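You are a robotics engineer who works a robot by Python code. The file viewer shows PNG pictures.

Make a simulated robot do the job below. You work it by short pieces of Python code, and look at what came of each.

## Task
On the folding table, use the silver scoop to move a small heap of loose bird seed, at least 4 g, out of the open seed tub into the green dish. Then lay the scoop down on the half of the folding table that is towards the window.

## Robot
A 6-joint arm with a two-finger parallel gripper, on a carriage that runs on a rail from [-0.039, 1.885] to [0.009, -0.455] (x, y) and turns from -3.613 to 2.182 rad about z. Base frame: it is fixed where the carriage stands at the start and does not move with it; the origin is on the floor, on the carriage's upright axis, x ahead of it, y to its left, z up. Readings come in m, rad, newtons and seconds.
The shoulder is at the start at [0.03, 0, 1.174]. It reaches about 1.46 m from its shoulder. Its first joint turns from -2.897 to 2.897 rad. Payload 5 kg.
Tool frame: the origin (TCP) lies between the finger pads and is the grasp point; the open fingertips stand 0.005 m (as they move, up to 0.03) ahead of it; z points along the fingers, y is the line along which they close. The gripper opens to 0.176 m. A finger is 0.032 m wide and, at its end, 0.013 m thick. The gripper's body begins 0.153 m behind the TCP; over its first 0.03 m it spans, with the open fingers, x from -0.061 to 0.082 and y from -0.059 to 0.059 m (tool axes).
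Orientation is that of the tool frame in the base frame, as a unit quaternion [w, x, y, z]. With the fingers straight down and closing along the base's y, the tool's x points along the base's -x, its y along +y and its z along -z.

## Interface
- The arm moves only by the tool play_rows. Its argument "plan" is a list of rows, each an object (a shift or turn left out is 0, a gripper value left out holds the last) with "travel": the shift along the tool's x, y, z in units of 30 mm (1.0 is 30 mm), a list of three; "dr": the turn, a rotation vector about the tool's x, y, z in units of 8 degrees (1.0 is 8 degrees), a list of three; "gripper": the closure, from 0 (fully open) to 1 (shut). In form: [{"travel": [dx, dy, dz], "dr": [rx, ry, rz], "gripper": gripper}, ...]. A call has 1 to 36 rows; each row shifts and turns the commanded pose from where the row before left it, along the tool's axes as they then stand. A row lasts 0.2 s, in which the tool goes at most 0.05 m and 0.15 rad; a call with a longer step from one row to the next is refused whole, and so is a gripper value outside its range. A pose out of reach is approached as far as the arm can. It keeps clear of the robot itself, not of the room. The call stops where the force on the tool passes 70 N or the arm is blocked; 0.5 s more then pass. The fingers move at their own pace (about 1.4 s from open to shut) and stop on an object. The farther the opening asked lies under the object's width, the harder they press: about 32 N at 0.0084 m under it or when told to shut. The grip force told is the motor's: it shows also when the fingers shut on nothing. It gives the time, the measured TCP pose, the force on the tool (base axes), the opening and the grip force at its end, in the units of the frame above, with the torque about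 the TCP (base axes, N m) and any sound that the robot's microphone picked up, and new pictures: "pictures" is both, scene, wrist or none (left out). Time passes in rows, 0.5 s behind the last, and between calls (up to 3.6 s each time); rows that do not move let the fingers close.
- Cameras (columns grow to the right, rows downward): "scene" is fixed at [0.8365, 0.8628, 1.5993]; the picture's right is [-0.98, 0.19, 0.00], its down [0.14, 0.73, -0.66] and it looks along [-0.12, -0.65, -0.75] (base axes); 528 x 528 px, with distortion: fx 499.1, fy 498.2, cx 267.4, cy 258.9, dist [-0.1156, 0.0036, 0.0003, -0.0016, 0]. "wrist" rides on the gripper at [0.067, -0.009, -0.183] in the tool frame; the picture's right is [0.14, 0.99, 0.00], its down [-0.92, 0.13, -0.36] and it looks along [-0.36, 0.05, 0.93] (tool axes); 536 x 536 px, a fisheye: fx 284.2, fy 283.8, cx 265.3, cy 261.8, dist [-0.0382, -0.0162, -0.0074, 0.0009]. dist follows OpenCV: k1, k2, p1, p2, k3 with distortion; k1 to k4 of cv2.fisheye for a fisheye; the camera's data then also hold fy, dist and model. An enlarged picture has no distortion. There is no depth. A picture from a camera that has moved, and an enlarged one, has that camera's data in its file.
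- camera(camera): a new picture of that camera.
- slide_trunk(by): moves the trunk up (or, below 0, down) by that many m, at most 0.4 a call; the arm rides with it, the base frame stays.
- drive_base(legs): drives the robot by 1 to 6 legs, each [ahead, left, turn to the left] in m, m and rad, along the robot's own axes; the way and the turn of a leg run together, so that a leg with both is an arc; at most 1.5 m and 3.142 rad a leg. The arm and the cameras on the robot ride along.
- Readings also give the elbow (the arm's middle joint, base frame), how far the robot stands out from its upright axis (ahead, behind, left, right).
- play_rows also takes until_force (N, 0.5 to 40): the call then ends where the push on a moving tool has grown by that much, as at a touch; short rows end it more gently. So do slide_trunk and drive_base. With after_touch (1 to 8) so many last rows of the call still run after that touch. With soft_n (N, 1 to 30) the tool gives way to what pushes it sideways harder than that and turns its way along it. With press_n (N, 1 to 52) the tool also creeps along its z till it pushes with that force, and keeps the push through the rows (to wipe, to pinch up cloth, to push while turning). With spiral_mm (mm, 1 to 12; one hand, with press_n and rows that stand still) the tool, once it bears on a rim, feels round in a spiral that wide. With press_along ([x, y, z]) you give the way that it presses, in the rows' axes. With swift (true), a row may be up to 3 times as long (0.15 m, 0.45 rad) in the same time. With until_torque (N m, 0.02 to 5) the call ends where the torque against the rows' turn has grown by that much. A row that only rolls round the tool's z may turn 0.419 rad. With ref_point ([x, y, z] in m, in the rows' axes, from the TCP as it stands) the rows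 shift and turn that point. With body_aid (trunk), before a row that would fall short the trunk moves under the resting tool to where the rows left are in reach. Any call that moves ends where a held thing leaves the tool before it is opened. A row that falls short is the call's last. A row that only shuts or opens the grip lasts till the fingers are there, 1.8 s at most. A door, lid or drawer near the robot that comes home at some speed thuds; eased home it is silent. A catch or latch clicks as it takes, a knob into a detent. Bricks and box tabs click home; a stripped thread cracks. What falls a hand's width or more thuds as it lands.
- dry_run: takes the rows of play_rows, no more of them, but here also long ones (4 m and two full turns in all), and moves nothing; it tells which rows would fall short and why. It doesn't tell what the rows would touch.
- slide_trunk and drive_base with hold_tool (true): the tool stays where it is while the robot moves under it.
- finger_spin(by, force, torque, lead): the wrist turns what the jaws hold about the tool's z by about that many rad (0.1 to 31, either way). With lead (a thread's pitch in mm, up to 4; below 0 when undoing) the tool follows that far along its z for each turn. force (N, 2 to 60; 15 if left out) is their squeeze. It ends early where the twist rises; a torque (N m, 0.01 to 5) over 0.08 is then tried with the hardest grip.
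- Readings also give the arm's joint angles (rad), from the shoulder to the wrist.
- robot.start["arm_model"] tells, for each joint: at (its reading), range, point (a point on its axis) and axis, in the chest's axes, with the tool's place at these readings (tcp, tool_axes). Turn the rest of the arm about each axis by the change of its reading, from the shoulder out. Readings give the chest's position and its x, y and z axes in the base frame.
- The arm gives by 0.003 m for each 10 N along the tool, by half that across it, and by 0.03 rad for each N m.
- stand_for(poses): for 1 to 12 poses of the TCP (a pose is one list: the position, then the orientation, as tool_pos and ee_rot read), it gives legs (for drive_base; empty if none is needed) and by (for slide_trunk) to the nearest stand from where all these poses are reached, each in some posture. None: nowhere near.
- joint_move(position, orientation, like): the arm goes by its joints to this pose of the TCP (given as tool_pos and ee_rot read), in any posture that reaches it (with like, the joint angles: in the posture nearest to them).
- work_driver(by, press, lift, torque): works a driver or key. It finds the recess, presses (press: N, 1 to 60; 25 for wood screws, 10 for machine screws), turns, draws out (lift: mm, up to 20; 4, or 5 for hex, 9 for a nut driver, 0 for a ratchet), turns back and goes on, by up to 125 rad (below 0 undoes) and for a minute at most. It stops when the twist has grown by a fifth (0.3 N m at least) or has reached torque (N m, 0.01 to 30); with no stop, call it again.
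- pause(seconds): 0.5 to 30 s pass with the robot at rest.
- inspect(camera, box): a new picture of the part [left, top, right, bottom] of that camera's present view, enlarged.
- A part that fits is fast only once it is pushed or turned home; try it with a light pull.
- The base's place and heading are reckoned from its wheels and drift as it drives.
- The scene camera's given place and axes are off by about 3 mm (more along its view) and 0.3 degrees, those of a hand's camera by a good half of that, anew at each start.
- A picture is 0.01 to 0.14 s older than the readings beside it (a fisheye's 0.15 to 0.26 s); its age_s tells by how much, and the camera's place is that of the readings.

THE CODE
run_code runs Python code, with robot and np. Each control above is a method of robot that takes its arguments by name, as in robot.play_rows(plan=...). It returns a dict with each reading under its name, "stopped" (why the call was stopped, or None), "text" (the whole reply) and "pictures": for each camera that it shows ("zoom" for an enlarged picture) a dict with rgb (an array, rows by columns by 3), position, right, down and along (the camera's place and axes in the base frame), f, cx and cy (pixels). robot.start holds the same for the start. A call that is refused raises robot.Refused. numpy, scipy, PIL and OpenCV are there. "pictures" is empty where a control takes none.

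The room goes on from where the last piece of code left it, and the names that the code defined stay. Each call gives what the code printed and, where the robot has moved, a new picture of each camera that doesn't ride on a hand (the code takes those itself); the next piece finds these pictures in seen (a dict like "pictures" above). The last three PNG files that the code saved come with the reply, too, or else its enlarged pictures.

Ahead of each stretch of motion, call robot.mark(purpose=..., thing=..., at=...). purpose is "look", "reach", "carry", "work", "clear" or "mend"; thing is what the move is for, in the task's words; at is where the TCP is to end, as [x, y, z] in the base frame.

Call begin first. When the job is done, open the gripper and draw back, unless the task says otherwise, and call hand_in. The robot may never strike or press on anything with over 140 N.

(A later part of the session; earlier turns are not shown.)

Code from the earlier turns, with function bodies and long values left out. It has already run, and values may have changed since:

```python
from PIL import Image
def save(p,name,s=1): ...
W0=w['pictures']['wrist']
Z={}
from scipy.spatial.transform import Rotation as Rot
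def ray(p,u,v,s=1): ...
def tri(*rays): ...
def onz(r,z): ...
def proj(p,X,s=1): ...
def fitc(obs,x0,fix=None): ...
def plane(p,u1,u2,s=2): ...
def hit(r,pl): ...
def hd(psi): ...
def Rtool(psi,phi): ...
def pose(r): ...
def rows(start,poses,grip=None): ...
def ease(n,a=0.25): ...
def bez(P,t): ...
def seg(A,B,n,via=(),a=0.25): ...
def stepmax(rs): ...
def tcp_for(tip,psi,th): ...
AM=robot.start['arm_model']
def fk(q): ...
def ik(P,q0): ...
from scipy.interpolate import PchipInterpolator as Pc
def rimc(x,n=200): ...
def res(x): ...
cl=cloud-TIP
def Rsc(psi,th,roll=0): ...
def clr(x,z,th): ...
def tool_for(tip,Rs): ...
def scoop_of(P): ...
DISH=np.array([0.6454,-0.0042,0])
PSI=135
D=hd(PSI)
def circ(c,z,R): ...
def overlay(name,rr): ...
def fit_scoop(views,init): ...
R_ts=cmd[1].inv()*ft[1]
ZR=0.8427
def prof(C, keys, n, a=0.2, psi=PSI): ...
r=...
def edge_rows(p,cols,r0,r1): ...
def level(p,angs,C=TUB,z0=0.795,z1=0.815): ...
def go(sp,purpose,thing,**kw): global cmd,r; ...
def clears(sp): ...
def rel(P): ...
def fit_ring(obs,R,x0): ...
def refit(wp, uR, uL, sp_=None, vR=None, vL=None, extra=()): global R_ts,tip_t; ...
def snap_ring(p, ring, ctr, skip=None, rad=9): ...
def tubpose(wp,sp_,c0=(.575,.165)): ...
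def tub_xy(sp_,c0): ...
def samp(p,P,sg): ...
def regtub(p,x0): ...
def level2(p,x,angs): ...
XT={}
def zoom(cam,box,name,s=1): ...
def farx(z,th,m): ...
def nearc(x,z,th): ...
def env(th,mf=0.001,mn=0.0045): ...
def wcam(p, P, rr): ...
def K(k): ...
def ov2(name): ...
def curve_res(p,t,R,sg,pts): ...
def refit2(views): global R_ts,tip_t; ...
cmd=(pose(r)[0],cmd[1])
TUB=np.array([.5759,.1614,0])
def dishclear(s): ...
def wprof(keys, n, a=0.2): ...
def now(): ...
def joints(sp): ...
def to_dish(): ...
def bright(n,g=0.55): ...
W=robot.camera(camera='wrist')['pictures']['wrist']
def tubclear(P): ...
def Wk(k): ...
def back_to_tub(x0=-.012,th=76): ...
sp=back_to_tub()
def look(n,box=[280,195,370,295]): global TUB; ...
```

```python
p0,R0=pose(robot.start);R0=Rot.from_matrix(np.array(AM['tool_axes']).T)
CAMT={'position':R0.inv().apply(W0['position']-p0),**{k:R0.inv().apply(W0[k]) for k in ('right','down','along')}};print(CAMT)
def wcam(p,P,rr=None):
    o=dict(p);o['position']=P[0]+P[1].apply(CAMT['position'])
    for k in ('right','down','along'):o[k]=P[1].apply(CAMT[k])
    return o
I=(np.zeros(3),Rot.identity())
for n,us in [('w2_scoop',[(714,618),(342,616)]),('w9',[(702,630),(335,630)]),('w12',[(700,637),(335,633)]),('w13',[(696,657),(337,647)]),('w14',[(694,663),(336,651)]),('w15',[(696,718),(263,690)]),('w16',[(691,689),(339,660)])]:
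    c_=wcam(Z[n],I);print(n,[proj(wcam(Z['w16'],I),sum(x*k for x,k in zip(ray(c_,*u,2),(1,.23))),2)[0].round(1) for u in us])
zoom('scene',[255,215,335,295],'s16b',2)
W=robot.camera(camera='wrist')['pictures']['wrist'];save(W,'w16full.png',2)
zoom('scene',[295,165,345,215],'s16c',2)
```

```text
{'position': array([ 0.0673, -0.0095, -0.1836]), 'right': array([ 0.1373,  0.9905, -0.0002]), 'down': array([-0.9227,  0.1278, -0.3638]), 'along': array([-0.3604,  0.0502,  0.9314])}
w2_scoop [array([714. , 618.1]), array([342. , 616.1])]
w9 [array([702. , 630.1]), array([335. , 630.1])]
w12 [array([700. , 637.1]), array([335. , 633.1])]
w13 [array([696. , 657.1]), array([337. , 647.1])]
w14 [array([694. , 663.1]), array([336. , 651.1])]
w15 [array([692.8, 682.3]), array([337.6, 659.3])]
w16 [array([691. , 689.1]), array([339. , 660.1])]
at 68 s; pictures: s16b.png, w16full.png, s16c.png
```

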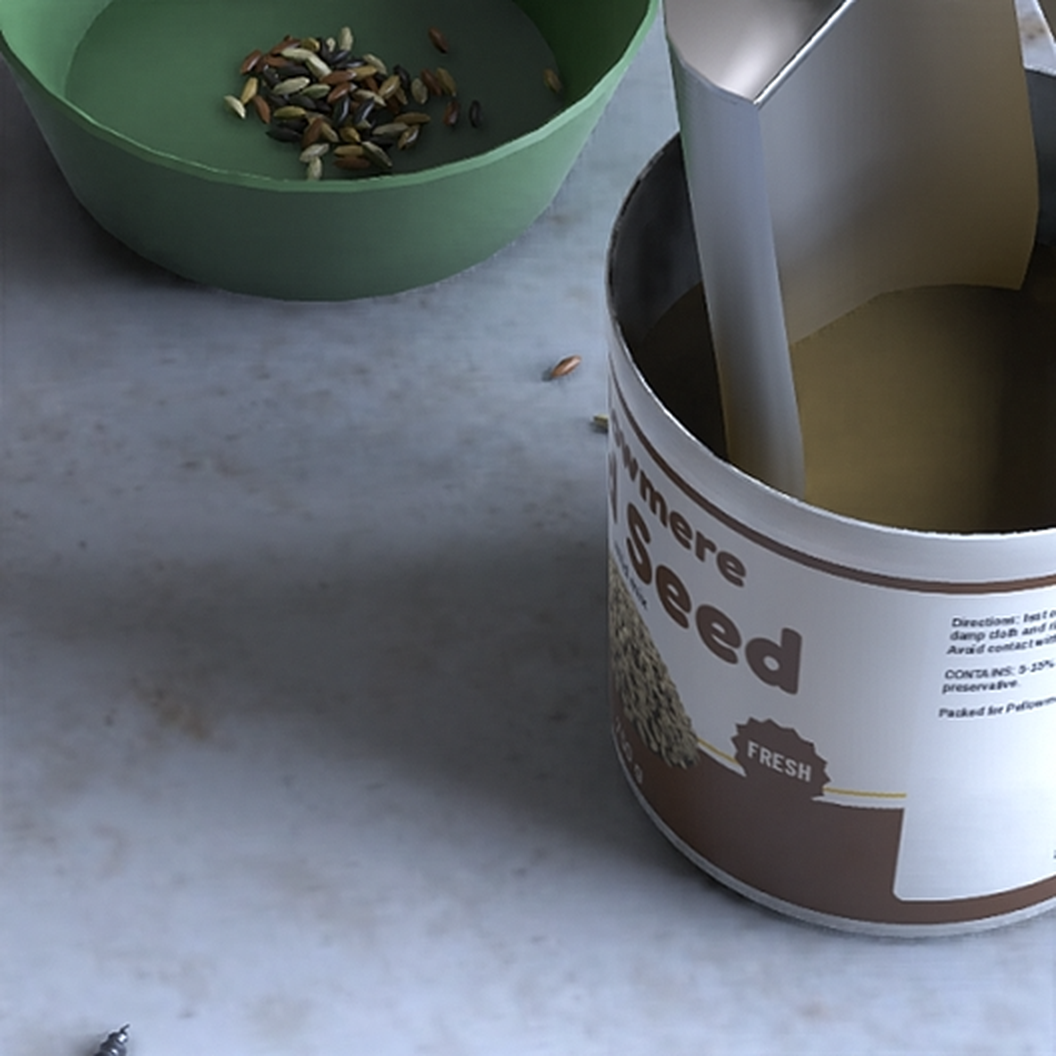

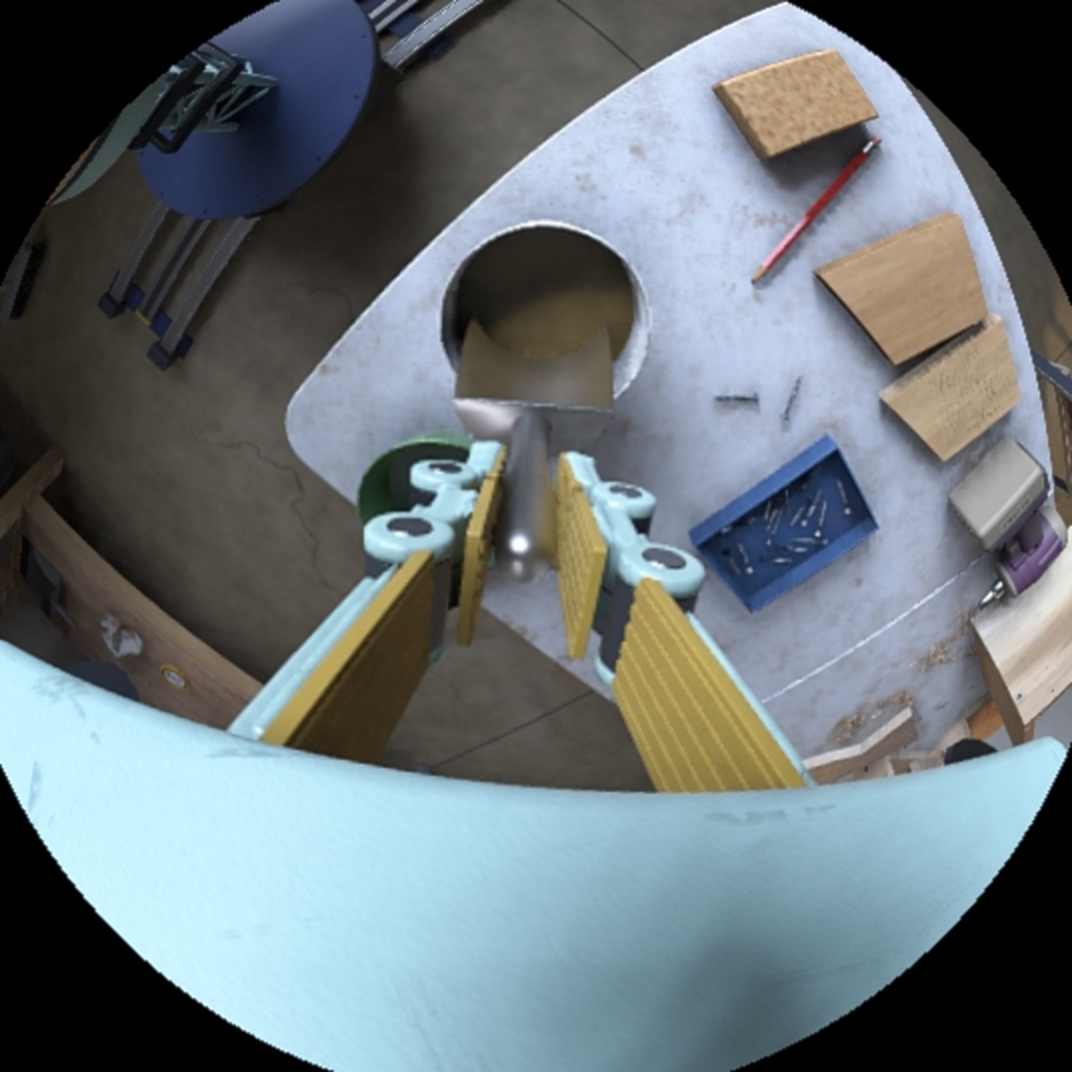

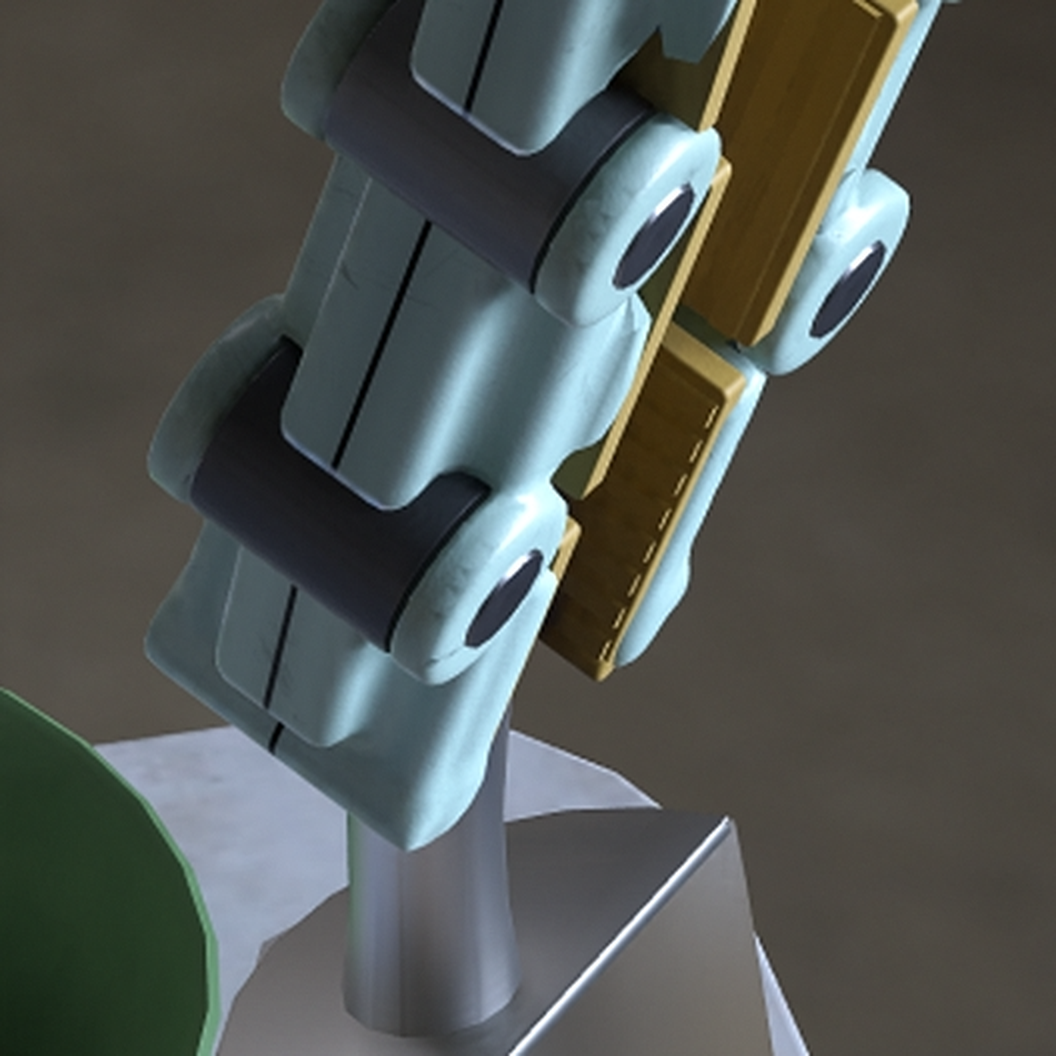

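```python
refit2([(wcam(Z['w16'],cmd),[(691,689),(339,660)],[(691,610),(686,540),(677,487)],[(349,590),(363,520),(379,470)]),
        (Z['s16'],[(404,365),(572,180)],[(418,460),(431,560),(438,630)],[(589,280),(605,380),(607,450),(597,497)])])
def stroke():
    t,Rs=scoop_of(cmd)
    ks=[(-.010,0,.7505,75),(-.004,0,.747,72),(.004,0,.7465,68),(.012,0,.7465,64),(.020,0,.7465,60.3),(.027,0,.7465,57),(.033,0,.7465,54.3),(.0365,0,.7485,51.7),
        (.041,0,.7685,43.5),(.0443,0,.788,35.2),(.0473,0,.8055,26.8),(.048,0,.823,18.4),(.046,0,.841,10),(.040,0,.858,2),(.033,0,.873,-5),(.027,0,.883,-10),(.024,0,.888,-12)]
    return seg((t,Rs),K(ks[0]),4,a=0.01)[:1]+seg((t,Rs),K(ks[0]),5,a=0.01)[2:3]+[K(k) for k in ks]
sp=stroke();clears(sp);joints(sp)
go(sp,'work','bird seed in the tub')
look('17',[265,175,370,295])
zoom('scene',[305,200,355,250],'s17b',2)
```

```text
resid [-1.   0.3  0.8  1.6  0.4 -0.4  0.7 -0.7 -0.6 -0.5 -0.4  0.3  0.7  1.1
  1.4  0.7 -0.3  2.5  0.1 -0.8  0.2]
tip [-0.0172  0.0002  0.7672] [133.4644  77.6167  -0.9259]
grip point in tool [-0.0046 -0.0012  0.0133]
[12.6, 12.3, 8.2, 4.7, 4.1, 3.9, 3.7, 3.5, 3.4, 1.9, 2.1, 2.0, 2.0, 3.4, 7.1, 12.1, 16.2, 19.2, 21.7]
min [-0.366   0.5118  0.      1.31   -0.7153  0.3134  0.3669] max [0.2031 1.2594 0.     2.2919 0.5625 1.8087 1.9025] step [0.0739 0.091  0.     0.105  0.2335 0.1759 0.2683]
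(np.float64(0.019941750891406446), np.float64(0.14660765716752372)) every row is in reach
t 72.4 stopped None F [0.5, 0.9, -1.6] T [-0.08, -0.06, -0.09] tip err [ 0.0011 -0.003  -0.0015] []
tub [ 0.0048 -0.0139 -0.0004 -0.0016  0.0355]
at 73 s; pictures: scene, s17.png, w17.png, s17b.png
```

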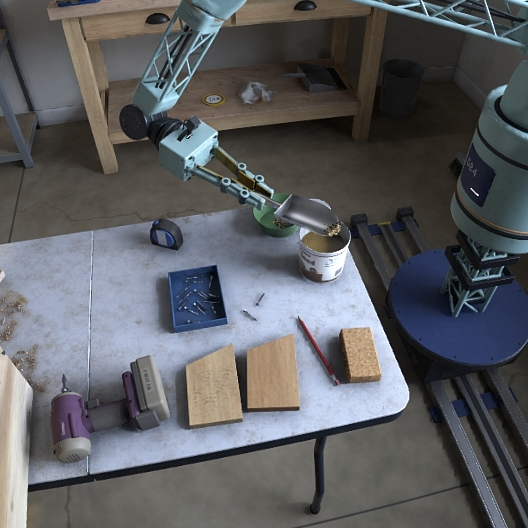

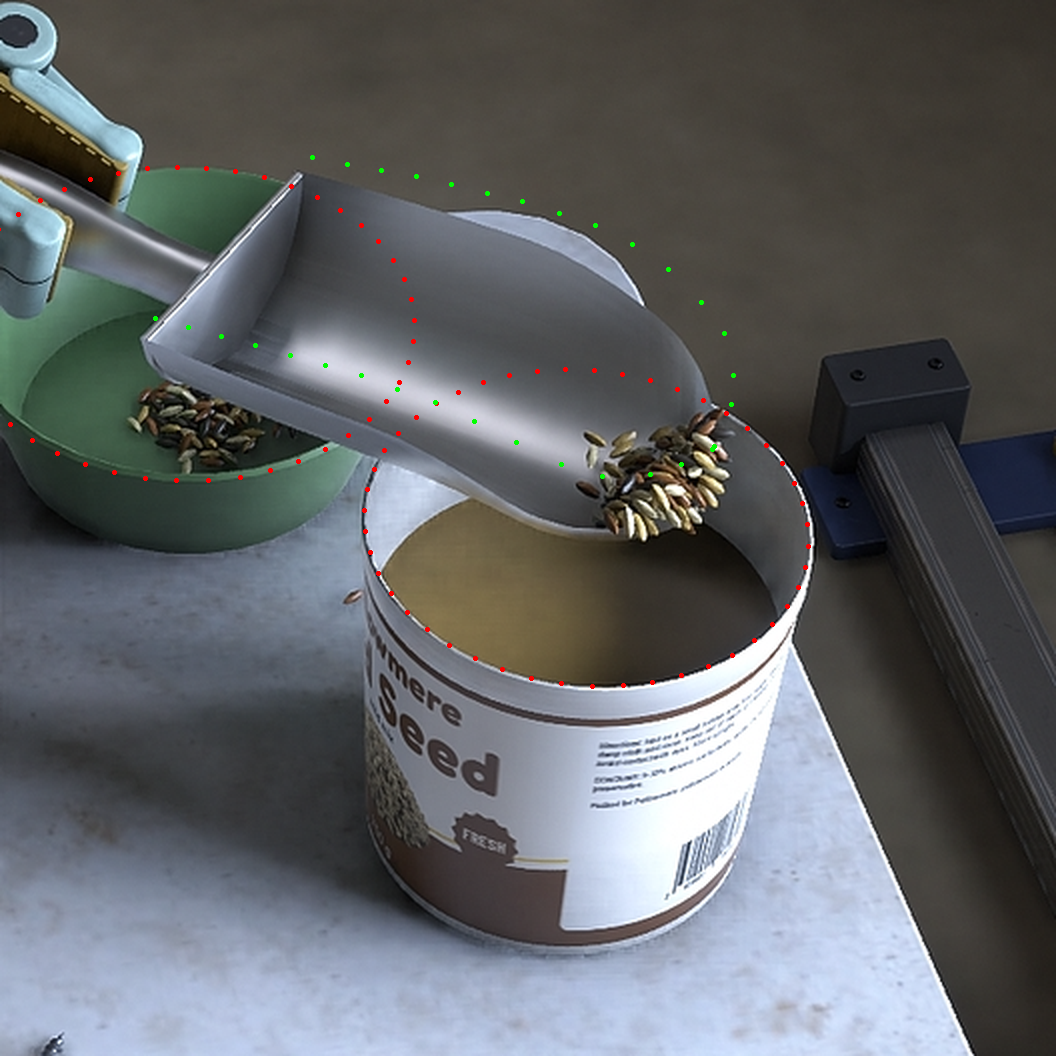

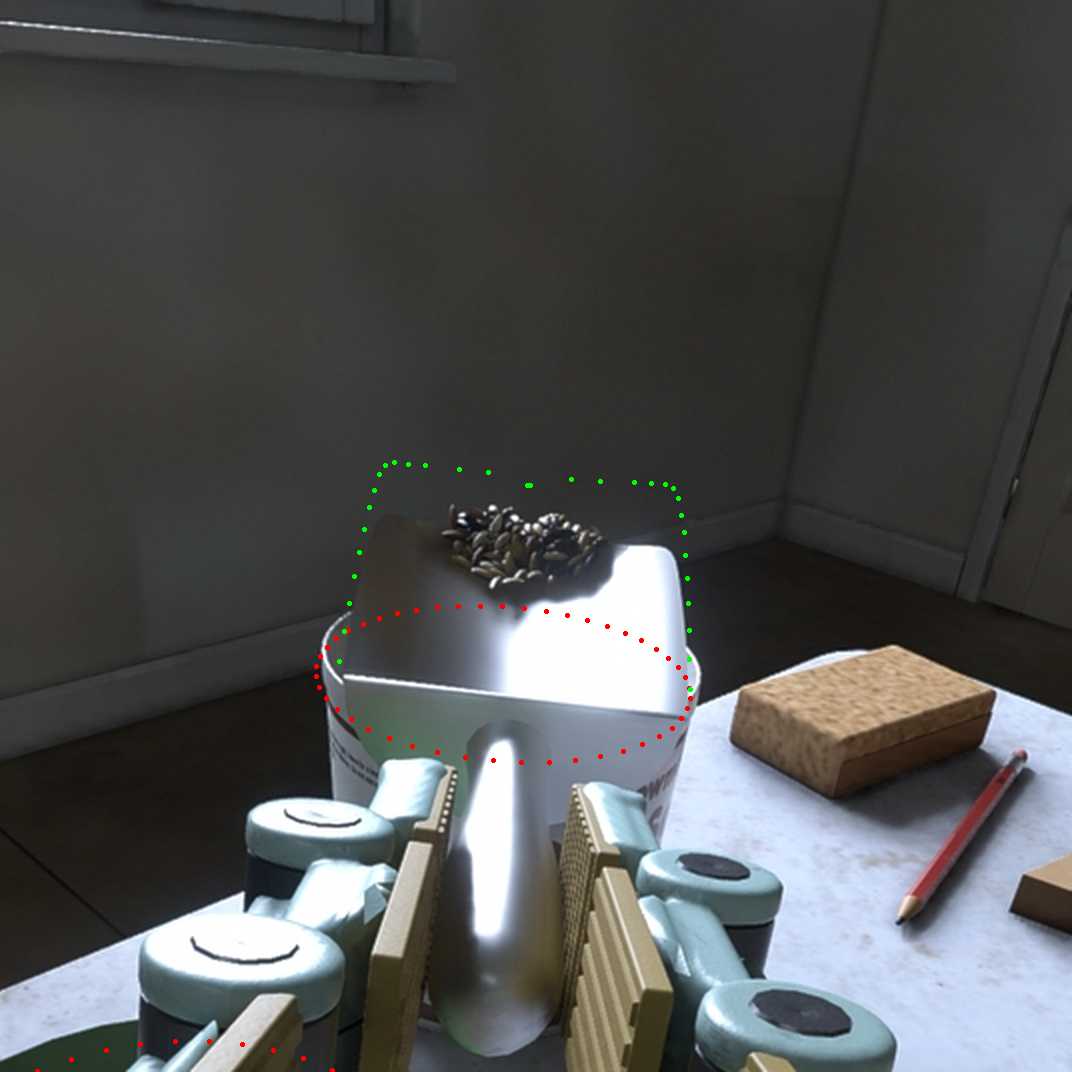

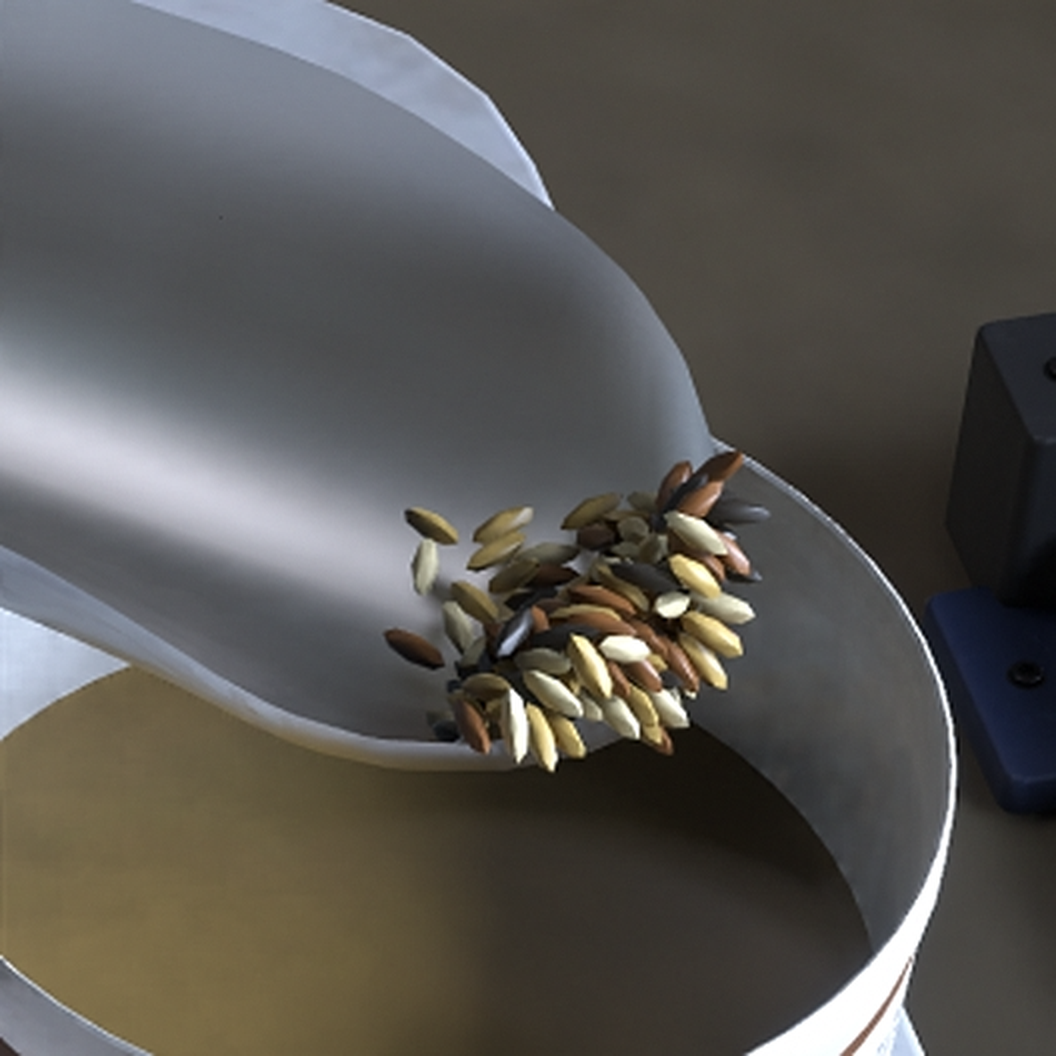

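```python
refit2([(wcam(Z['w17'],cmd),[(689,716),(343,676)],[(686,650),(680,590),(668,550),(630,545)],[(352,610),(363,555),(380,515),(415,518)]),
        (Z['s17'],[(143,339),(302,173)],[(270,390),(400,437),(510,503),(590,530)],[(420,205),(560,253),(640,303),(690,362),(708,405)])])
sp=wprof([now(),[.607,.085,.878,127,-9,0],[.641,.008,.825,120,2,0],[.642,.000,.792,120,22,0],[.641,.001,.770,120,48,0],[.645,-.005,.764,120,90,0]],28,a=0.14)
clears(sp);print([round(float(dishclear(s)*1000)) for s in sp]);joints(sp)
assert min(tubclear(s[1].apply(cl)+s[0]-TUB) for s in sp)>0.008
go(sp+[sp[-1]],'work','bird seed into the green dish')
zoom('scene',[240,160,320,245],'s18',2)
zoom('wrist',[170,90,370,290],'w18',2)
zoom('scene',[258,195,304,238],'s18b',2);bright('s18b')
```

```text
resid [ 2.6  3.8  1.3  4.6 -2.6 -3.  -0.8  1.5 -3.1 -4.5 -3.9 -4.3  3.3 -3.5
  2.2 -5.3  4.4 -0.2 -0.9 -1.   3.7  1.7  3.8  3.5  5. ]
tip [ 0.029  -0.0037  0.8696] [134.7332  -6.0093   2.0722]
grip point in tool [-0.0039 -0.0007  0.0097]
[12.2, 14.1, 17.2, 21.3, 25.6, 29.9, 39.6, 52.7, 69.0, 86.0, 98.4, 104.6, 107.8, 109.8, 110.6, 110.2, 109.3, 108.4, 107.6, 107.2, 107.1, 106.3, 103.0, 99.4, 95.5, 92.5, 90.6, 90.0]
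[75, 74, 73, 74, 77, 78, 76, 70, 65, 57, 49, 42, 38, 34, 33, 33, 33, 31, 28, 27, 26, 25, 24, 23, 23, 23, 23, 23]
min [-0.2189  0.5338  0.      1.1496 -1.0327  0.3584  0.3631] max [0.456  1.3251 0.     2.287  0.5877 1.9159 2.2734] step [0.0802 0.0781 0.     0.0944 0.323  0.1276 0.3855]
(np.float64(0.023739844106872285), np.float64(0.11237670730963965)) every row is in reach
t 78.8 stopped None F [0.4, -0.6, -0.5] T [0.03, -0.05, -0.01] tip err [-0.0003 -0.0018 -0.0007] []
at 80 s; pictures: scene, s18.png, w18.png, s18b.png
```

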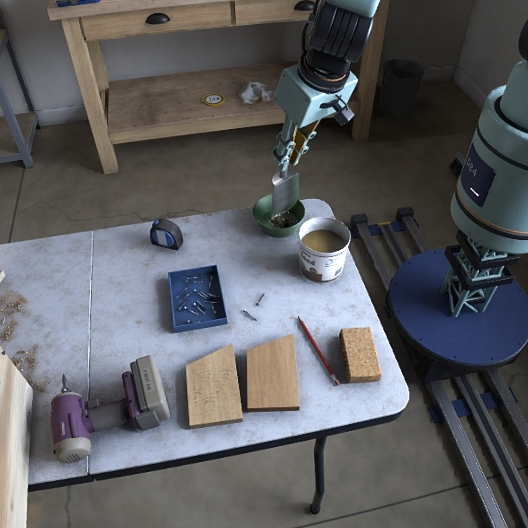

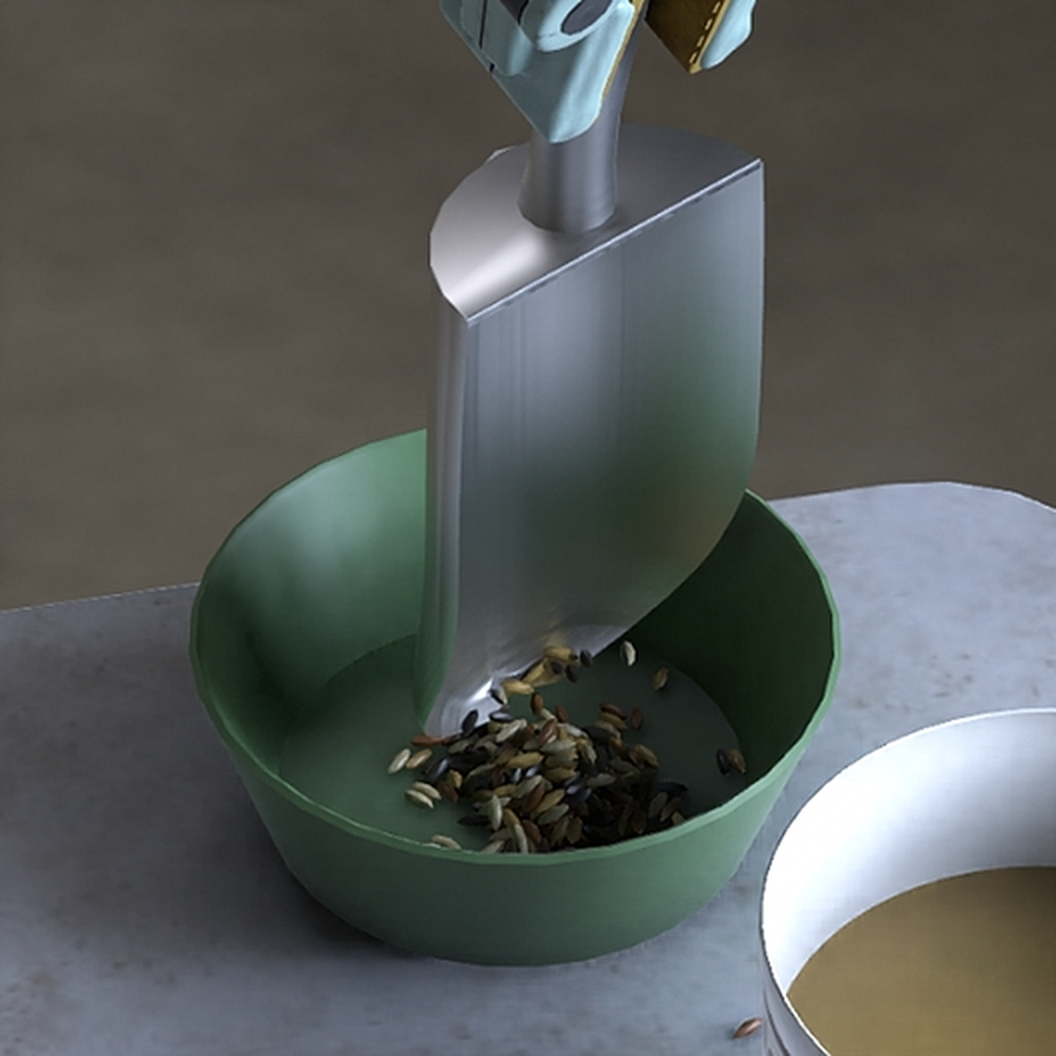

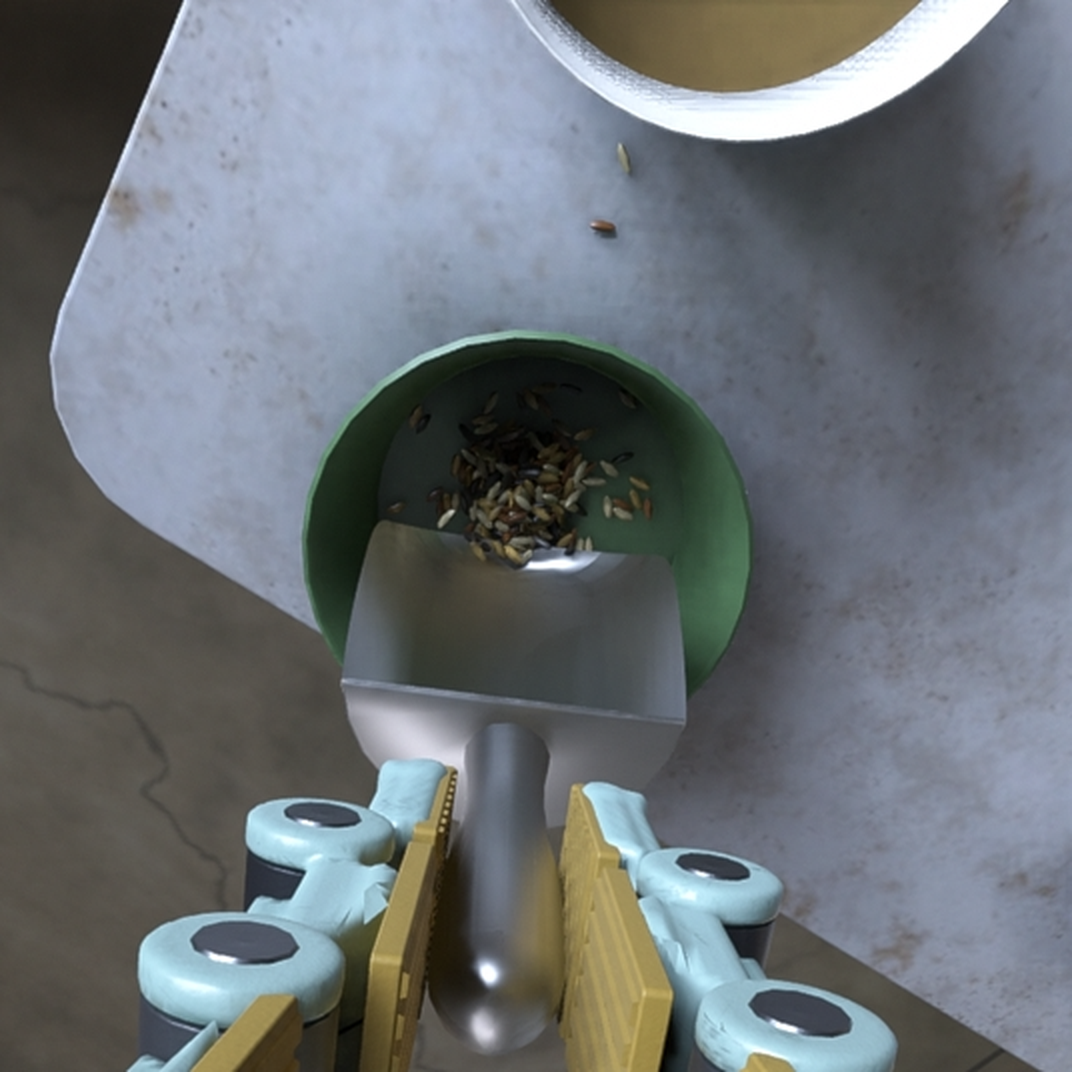

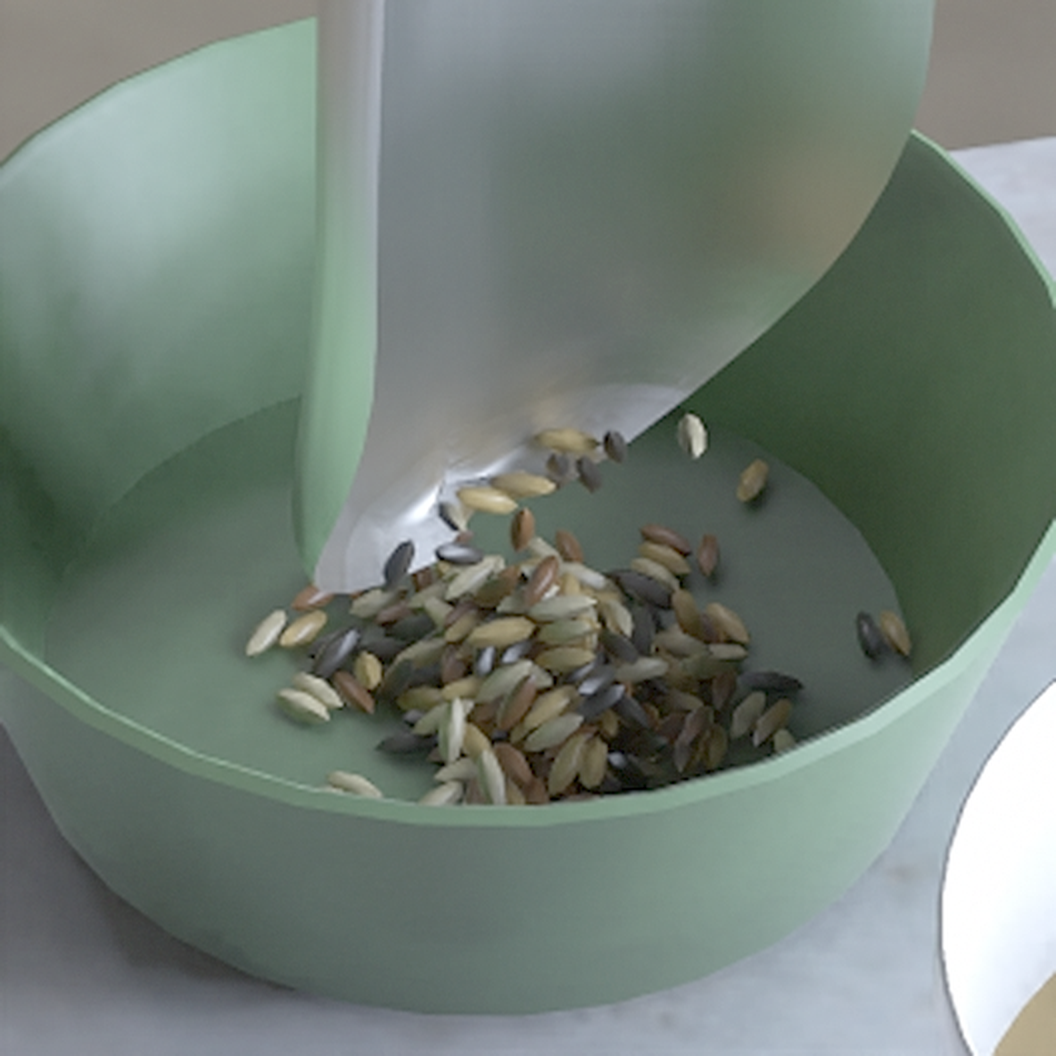

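```python
refit2([(wcam(Z['w18'],cmd),[(686,721),(341,680)],[(683,660),(677,600),(666,560),(630,554)],[(352,620),(364,565),(382,522),(420,528)]),
        (Z['s18'],[(468,322),(762,159)],[(464,430),(460,560),(452,670),(432,718)],[(762,280),(758,420),(738,515),(690,578),(640,620)])])
def back_to_tub(x0=-.011,th=75):
    A=scoop_of(cmd)
    P=np.array([A[0],[.640,.008,.800],[.632,.030,.845],[.608,.090,.872],K((0.002,0,.850,0))[0],K((-0.005,0,.808,0))[0],K((x0,0,.768,0))[0]])
    Rl=[A[1],Rsc(122,62),Rsc(126,40),Rsc(131,36),Rsc(PSI,44),Rsc(PSI,63),Rsc(PSI,th)];R0=Rl[-1]
    an=np.array([(Rl[i].inv()*Rl[i+1]).magnitude() for i in range(len(Rl)-1)])
    s=np.r_[0,np.cumsum(np.hypot(np.linalg.norm(np.diff(P,axis=0),axis=1),0.2*an))];s/=s[-1]
    rv=np.array([(R0.inv()*R).as_rotvec() for R in Rl])
    e=ease(20,0.18);return [(p,R0*Rot.from_rotvec(v)) for p,v in zip(Pc(s,P)(e),Pc(s,rv)(e))]
sp=back_to_tub();clears(sp);print([round(float(dishclear(s)*1000)) for s in sp]);joints(sp)
assert min(tubclear(s[1].apply(cl)+s[0]-TUB) for s in sp)>0.008
go(sp,'carry','silver scoop to the seed tub')
look('19',[280,185,370,295])
zoom('scene',[245,185,325,265],'s19b',2);bright('s19b',0.7)
```

```text
resid [-2.6 -2.2  1.3 -1.8  0.5 -0.1 -1.8 -3.   0.3  0.7  3.3  5.  -3.2  0.3
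 -2.5 -1.4  1.4  1.6 -0.4 -4.7  2.1  1.4  0.4 -5.8  0.1]
tip [-0.1593  0.0689  0.7599] [174.7418  89.1296  55.5824]
grip point in tool [-0.0049 -0.0009  0.0143]
[92.6, 94.8, 97.4, 99.2, 99.2, 95.6, 89.9, 82.5, 69.7, 48.6, 31.7, 25.4, 35.1, 30.4, 23.5, 18.5, 16.4, 15.7, 15.3, 15.1]
[20, 24, 32, 38, 45, 51, 61, 69, 76, 87, 98, 110, 114, 103, 88, 71, 53, 39, 30, 27]
min [-0.2729  0.4955  0.      1.6927 -0.9792  0.3375  0.4526] max [0.261  0.7437 0.     2.2802 0.3771 1.1965 2.2031] step [0.0955 0.0689 0.     0.1195 0.3717 0.1854 0.4547]
(np.float64(0.039591327646196335), np.float64(0.1481386842470216)) every row is in reach
t 84.7 stopped None F [-1.1, 0.0, -1.7] T [0.0, 0.03, 0.01] tip err [ 0.0009 -0.003  -0.001 ] []
tub [ 0.0048 -0.0139 -0.0004 -0.0013  0.0356]
at 85 s; pictures: scene, s19.png, w19.png, s19b.png
```

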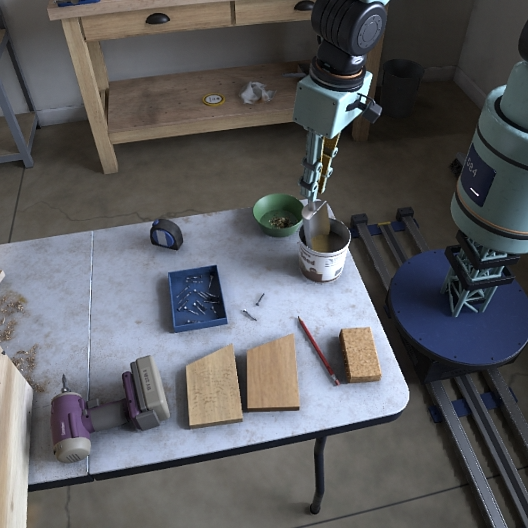

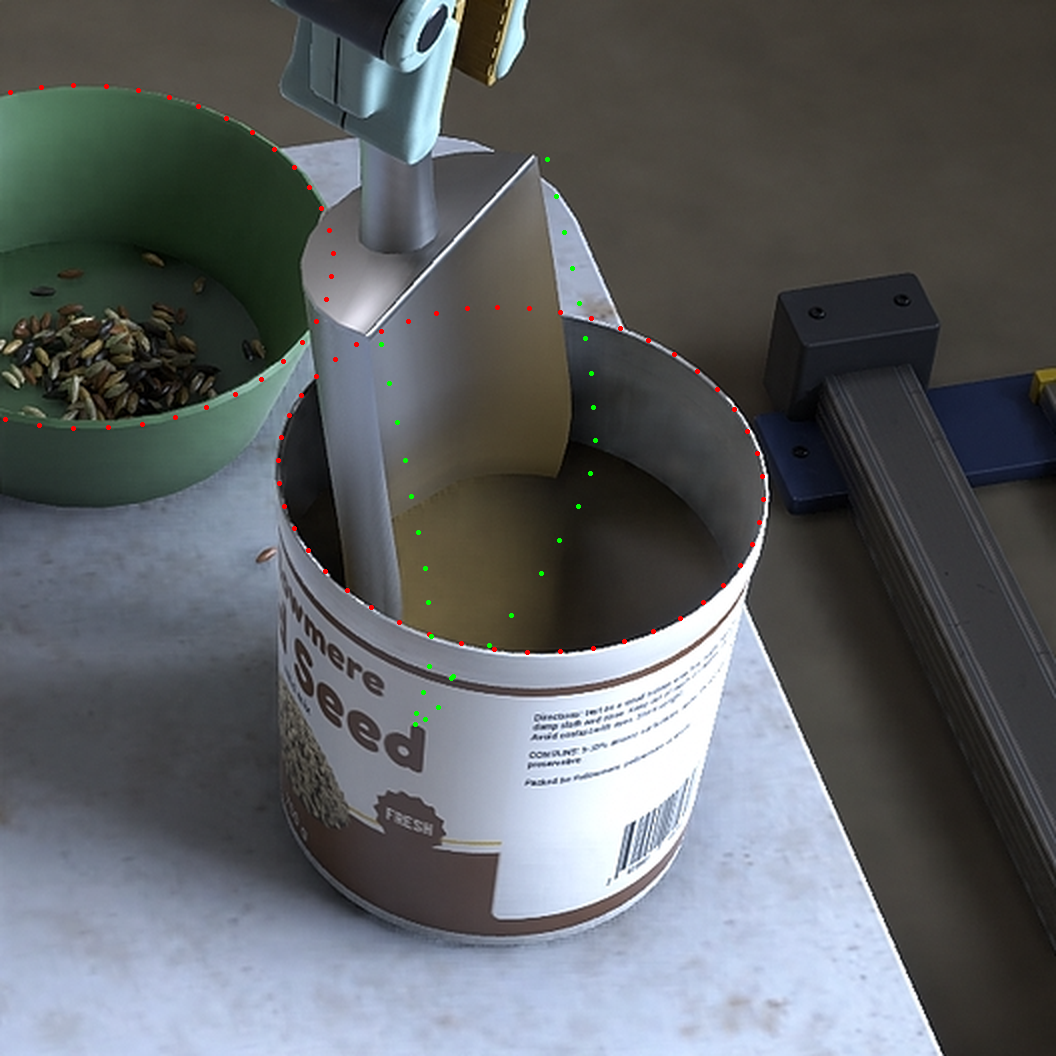

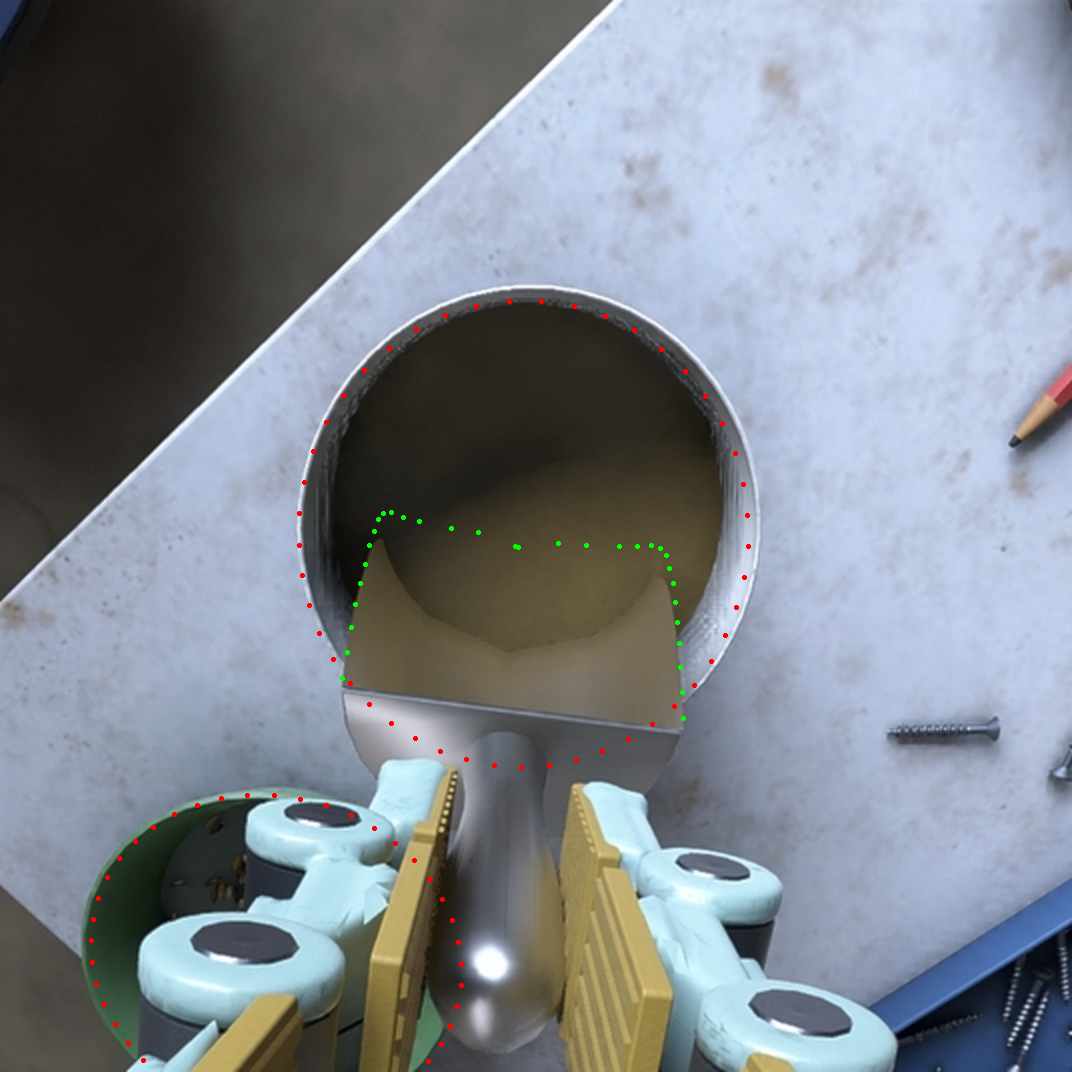

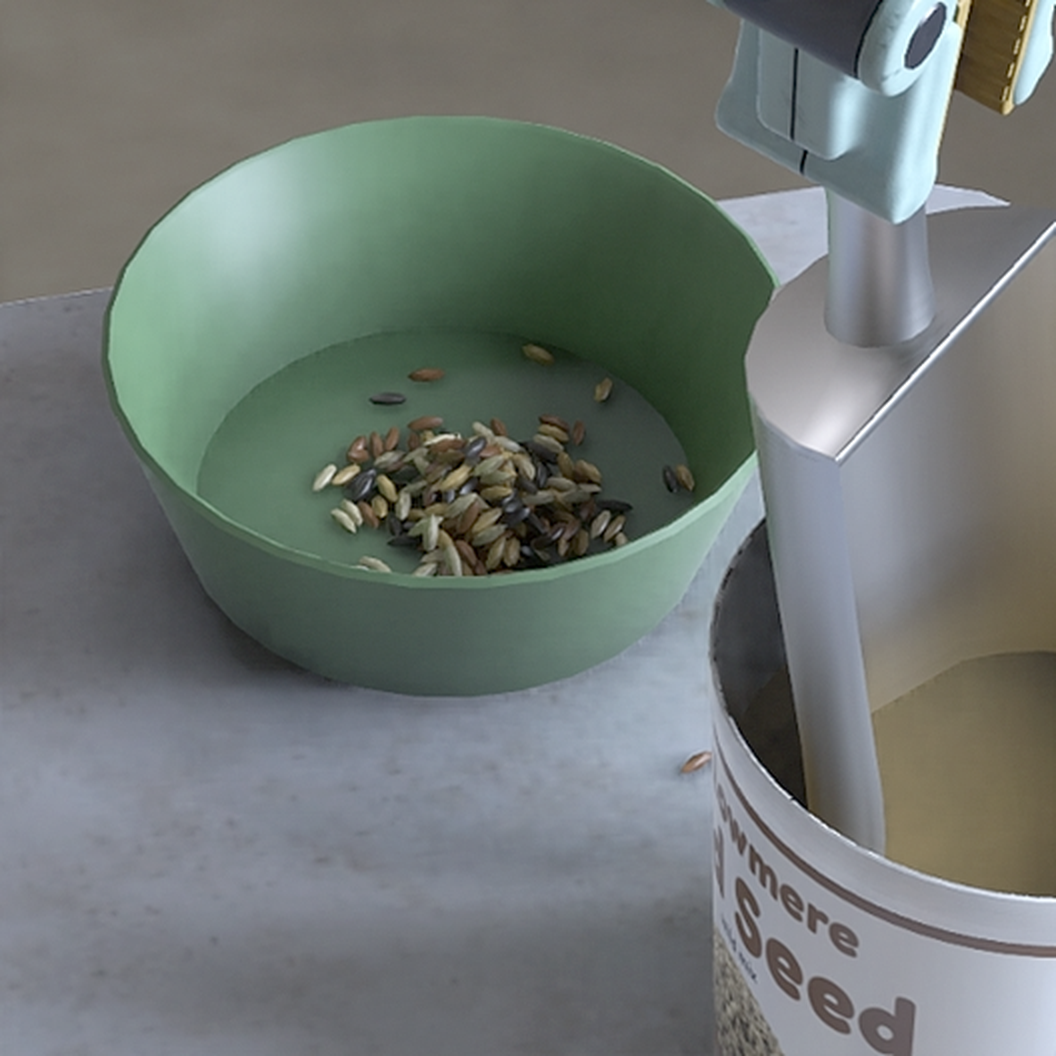

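```python
refit2([(wcam(Z['w19'],cmd),[(683,730),(342,688)],[(679,670),(673,620),(665,580)],[(354,630),(367,575),(378,541)]),
        (Z['s19'],[(367,337),(534,156)],[(381,430),(394,530),(402,605)],[(551,255),(567,360),(571,420),(558,476)])])
print('phi_eff',np.degrees(np.arcsin(R_ts.apply([1,0,0])[2])))
sp=stroke();sp=[(t+0.003*D*min(1,i/5)+[0,0,0.006*max(0,(i-12)/6)],R) for i,(t,R) in enumerate(sp)]
clears(sp);joints(sp)
go(sp,'work','bird seed in the tub')
look('20',[265,175,370,295])
zoom('scene',[302,198,352,248],'s20b',2)
```

```text
resid [-1.3  3.3  0.8  3.  -0.4 -0.8  0.9  0.  -0.4 -2.2  1.5  2.6  2.2  1.
  2.   1.2 -0.3  3.1  0.8 -1.3  0.4]
tip [-0.021  -0.0011  0.7676] [133.0097  78.0265  -1.7752]
grip point in tool [-0.005  -0.0011  0.0134]
phi_eff 72.19136000479543
[10.4, 11.7, 8.2, 4.7, 4.1, 3.9, 3.7, 3.5, 1.3, -0.3, -0.4, -0.4, -0.4, 0.6, 4.3, 15.2, 19.9, 23.6, 26.9]
min [-0.2668  0.5101  0.      1.2506 -0.2255  0.3375  0.3105] max [0.2202 1.3254 0.     2.2525 0.6108 1.9437 1.28  ] step [0.0643 0.092  0.     0.1044 0.1373 0.1798 0.1657]
(np.float64(0.019923417243314777), np.float64(0.14660765716752375)) every row is in reach
t 89.0 stopped None F [-0.5, 0.5, -1.3] T [-0.09, -0.08, -0.04] tip err [ 0.003  -0.0029 -0.0028] []
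tub [ 0.0046 -0.0184 -0.0008 -0.0047  0.1066]
at 89 s; pictures: scene, s20.png, w20.png, s20b.png
```

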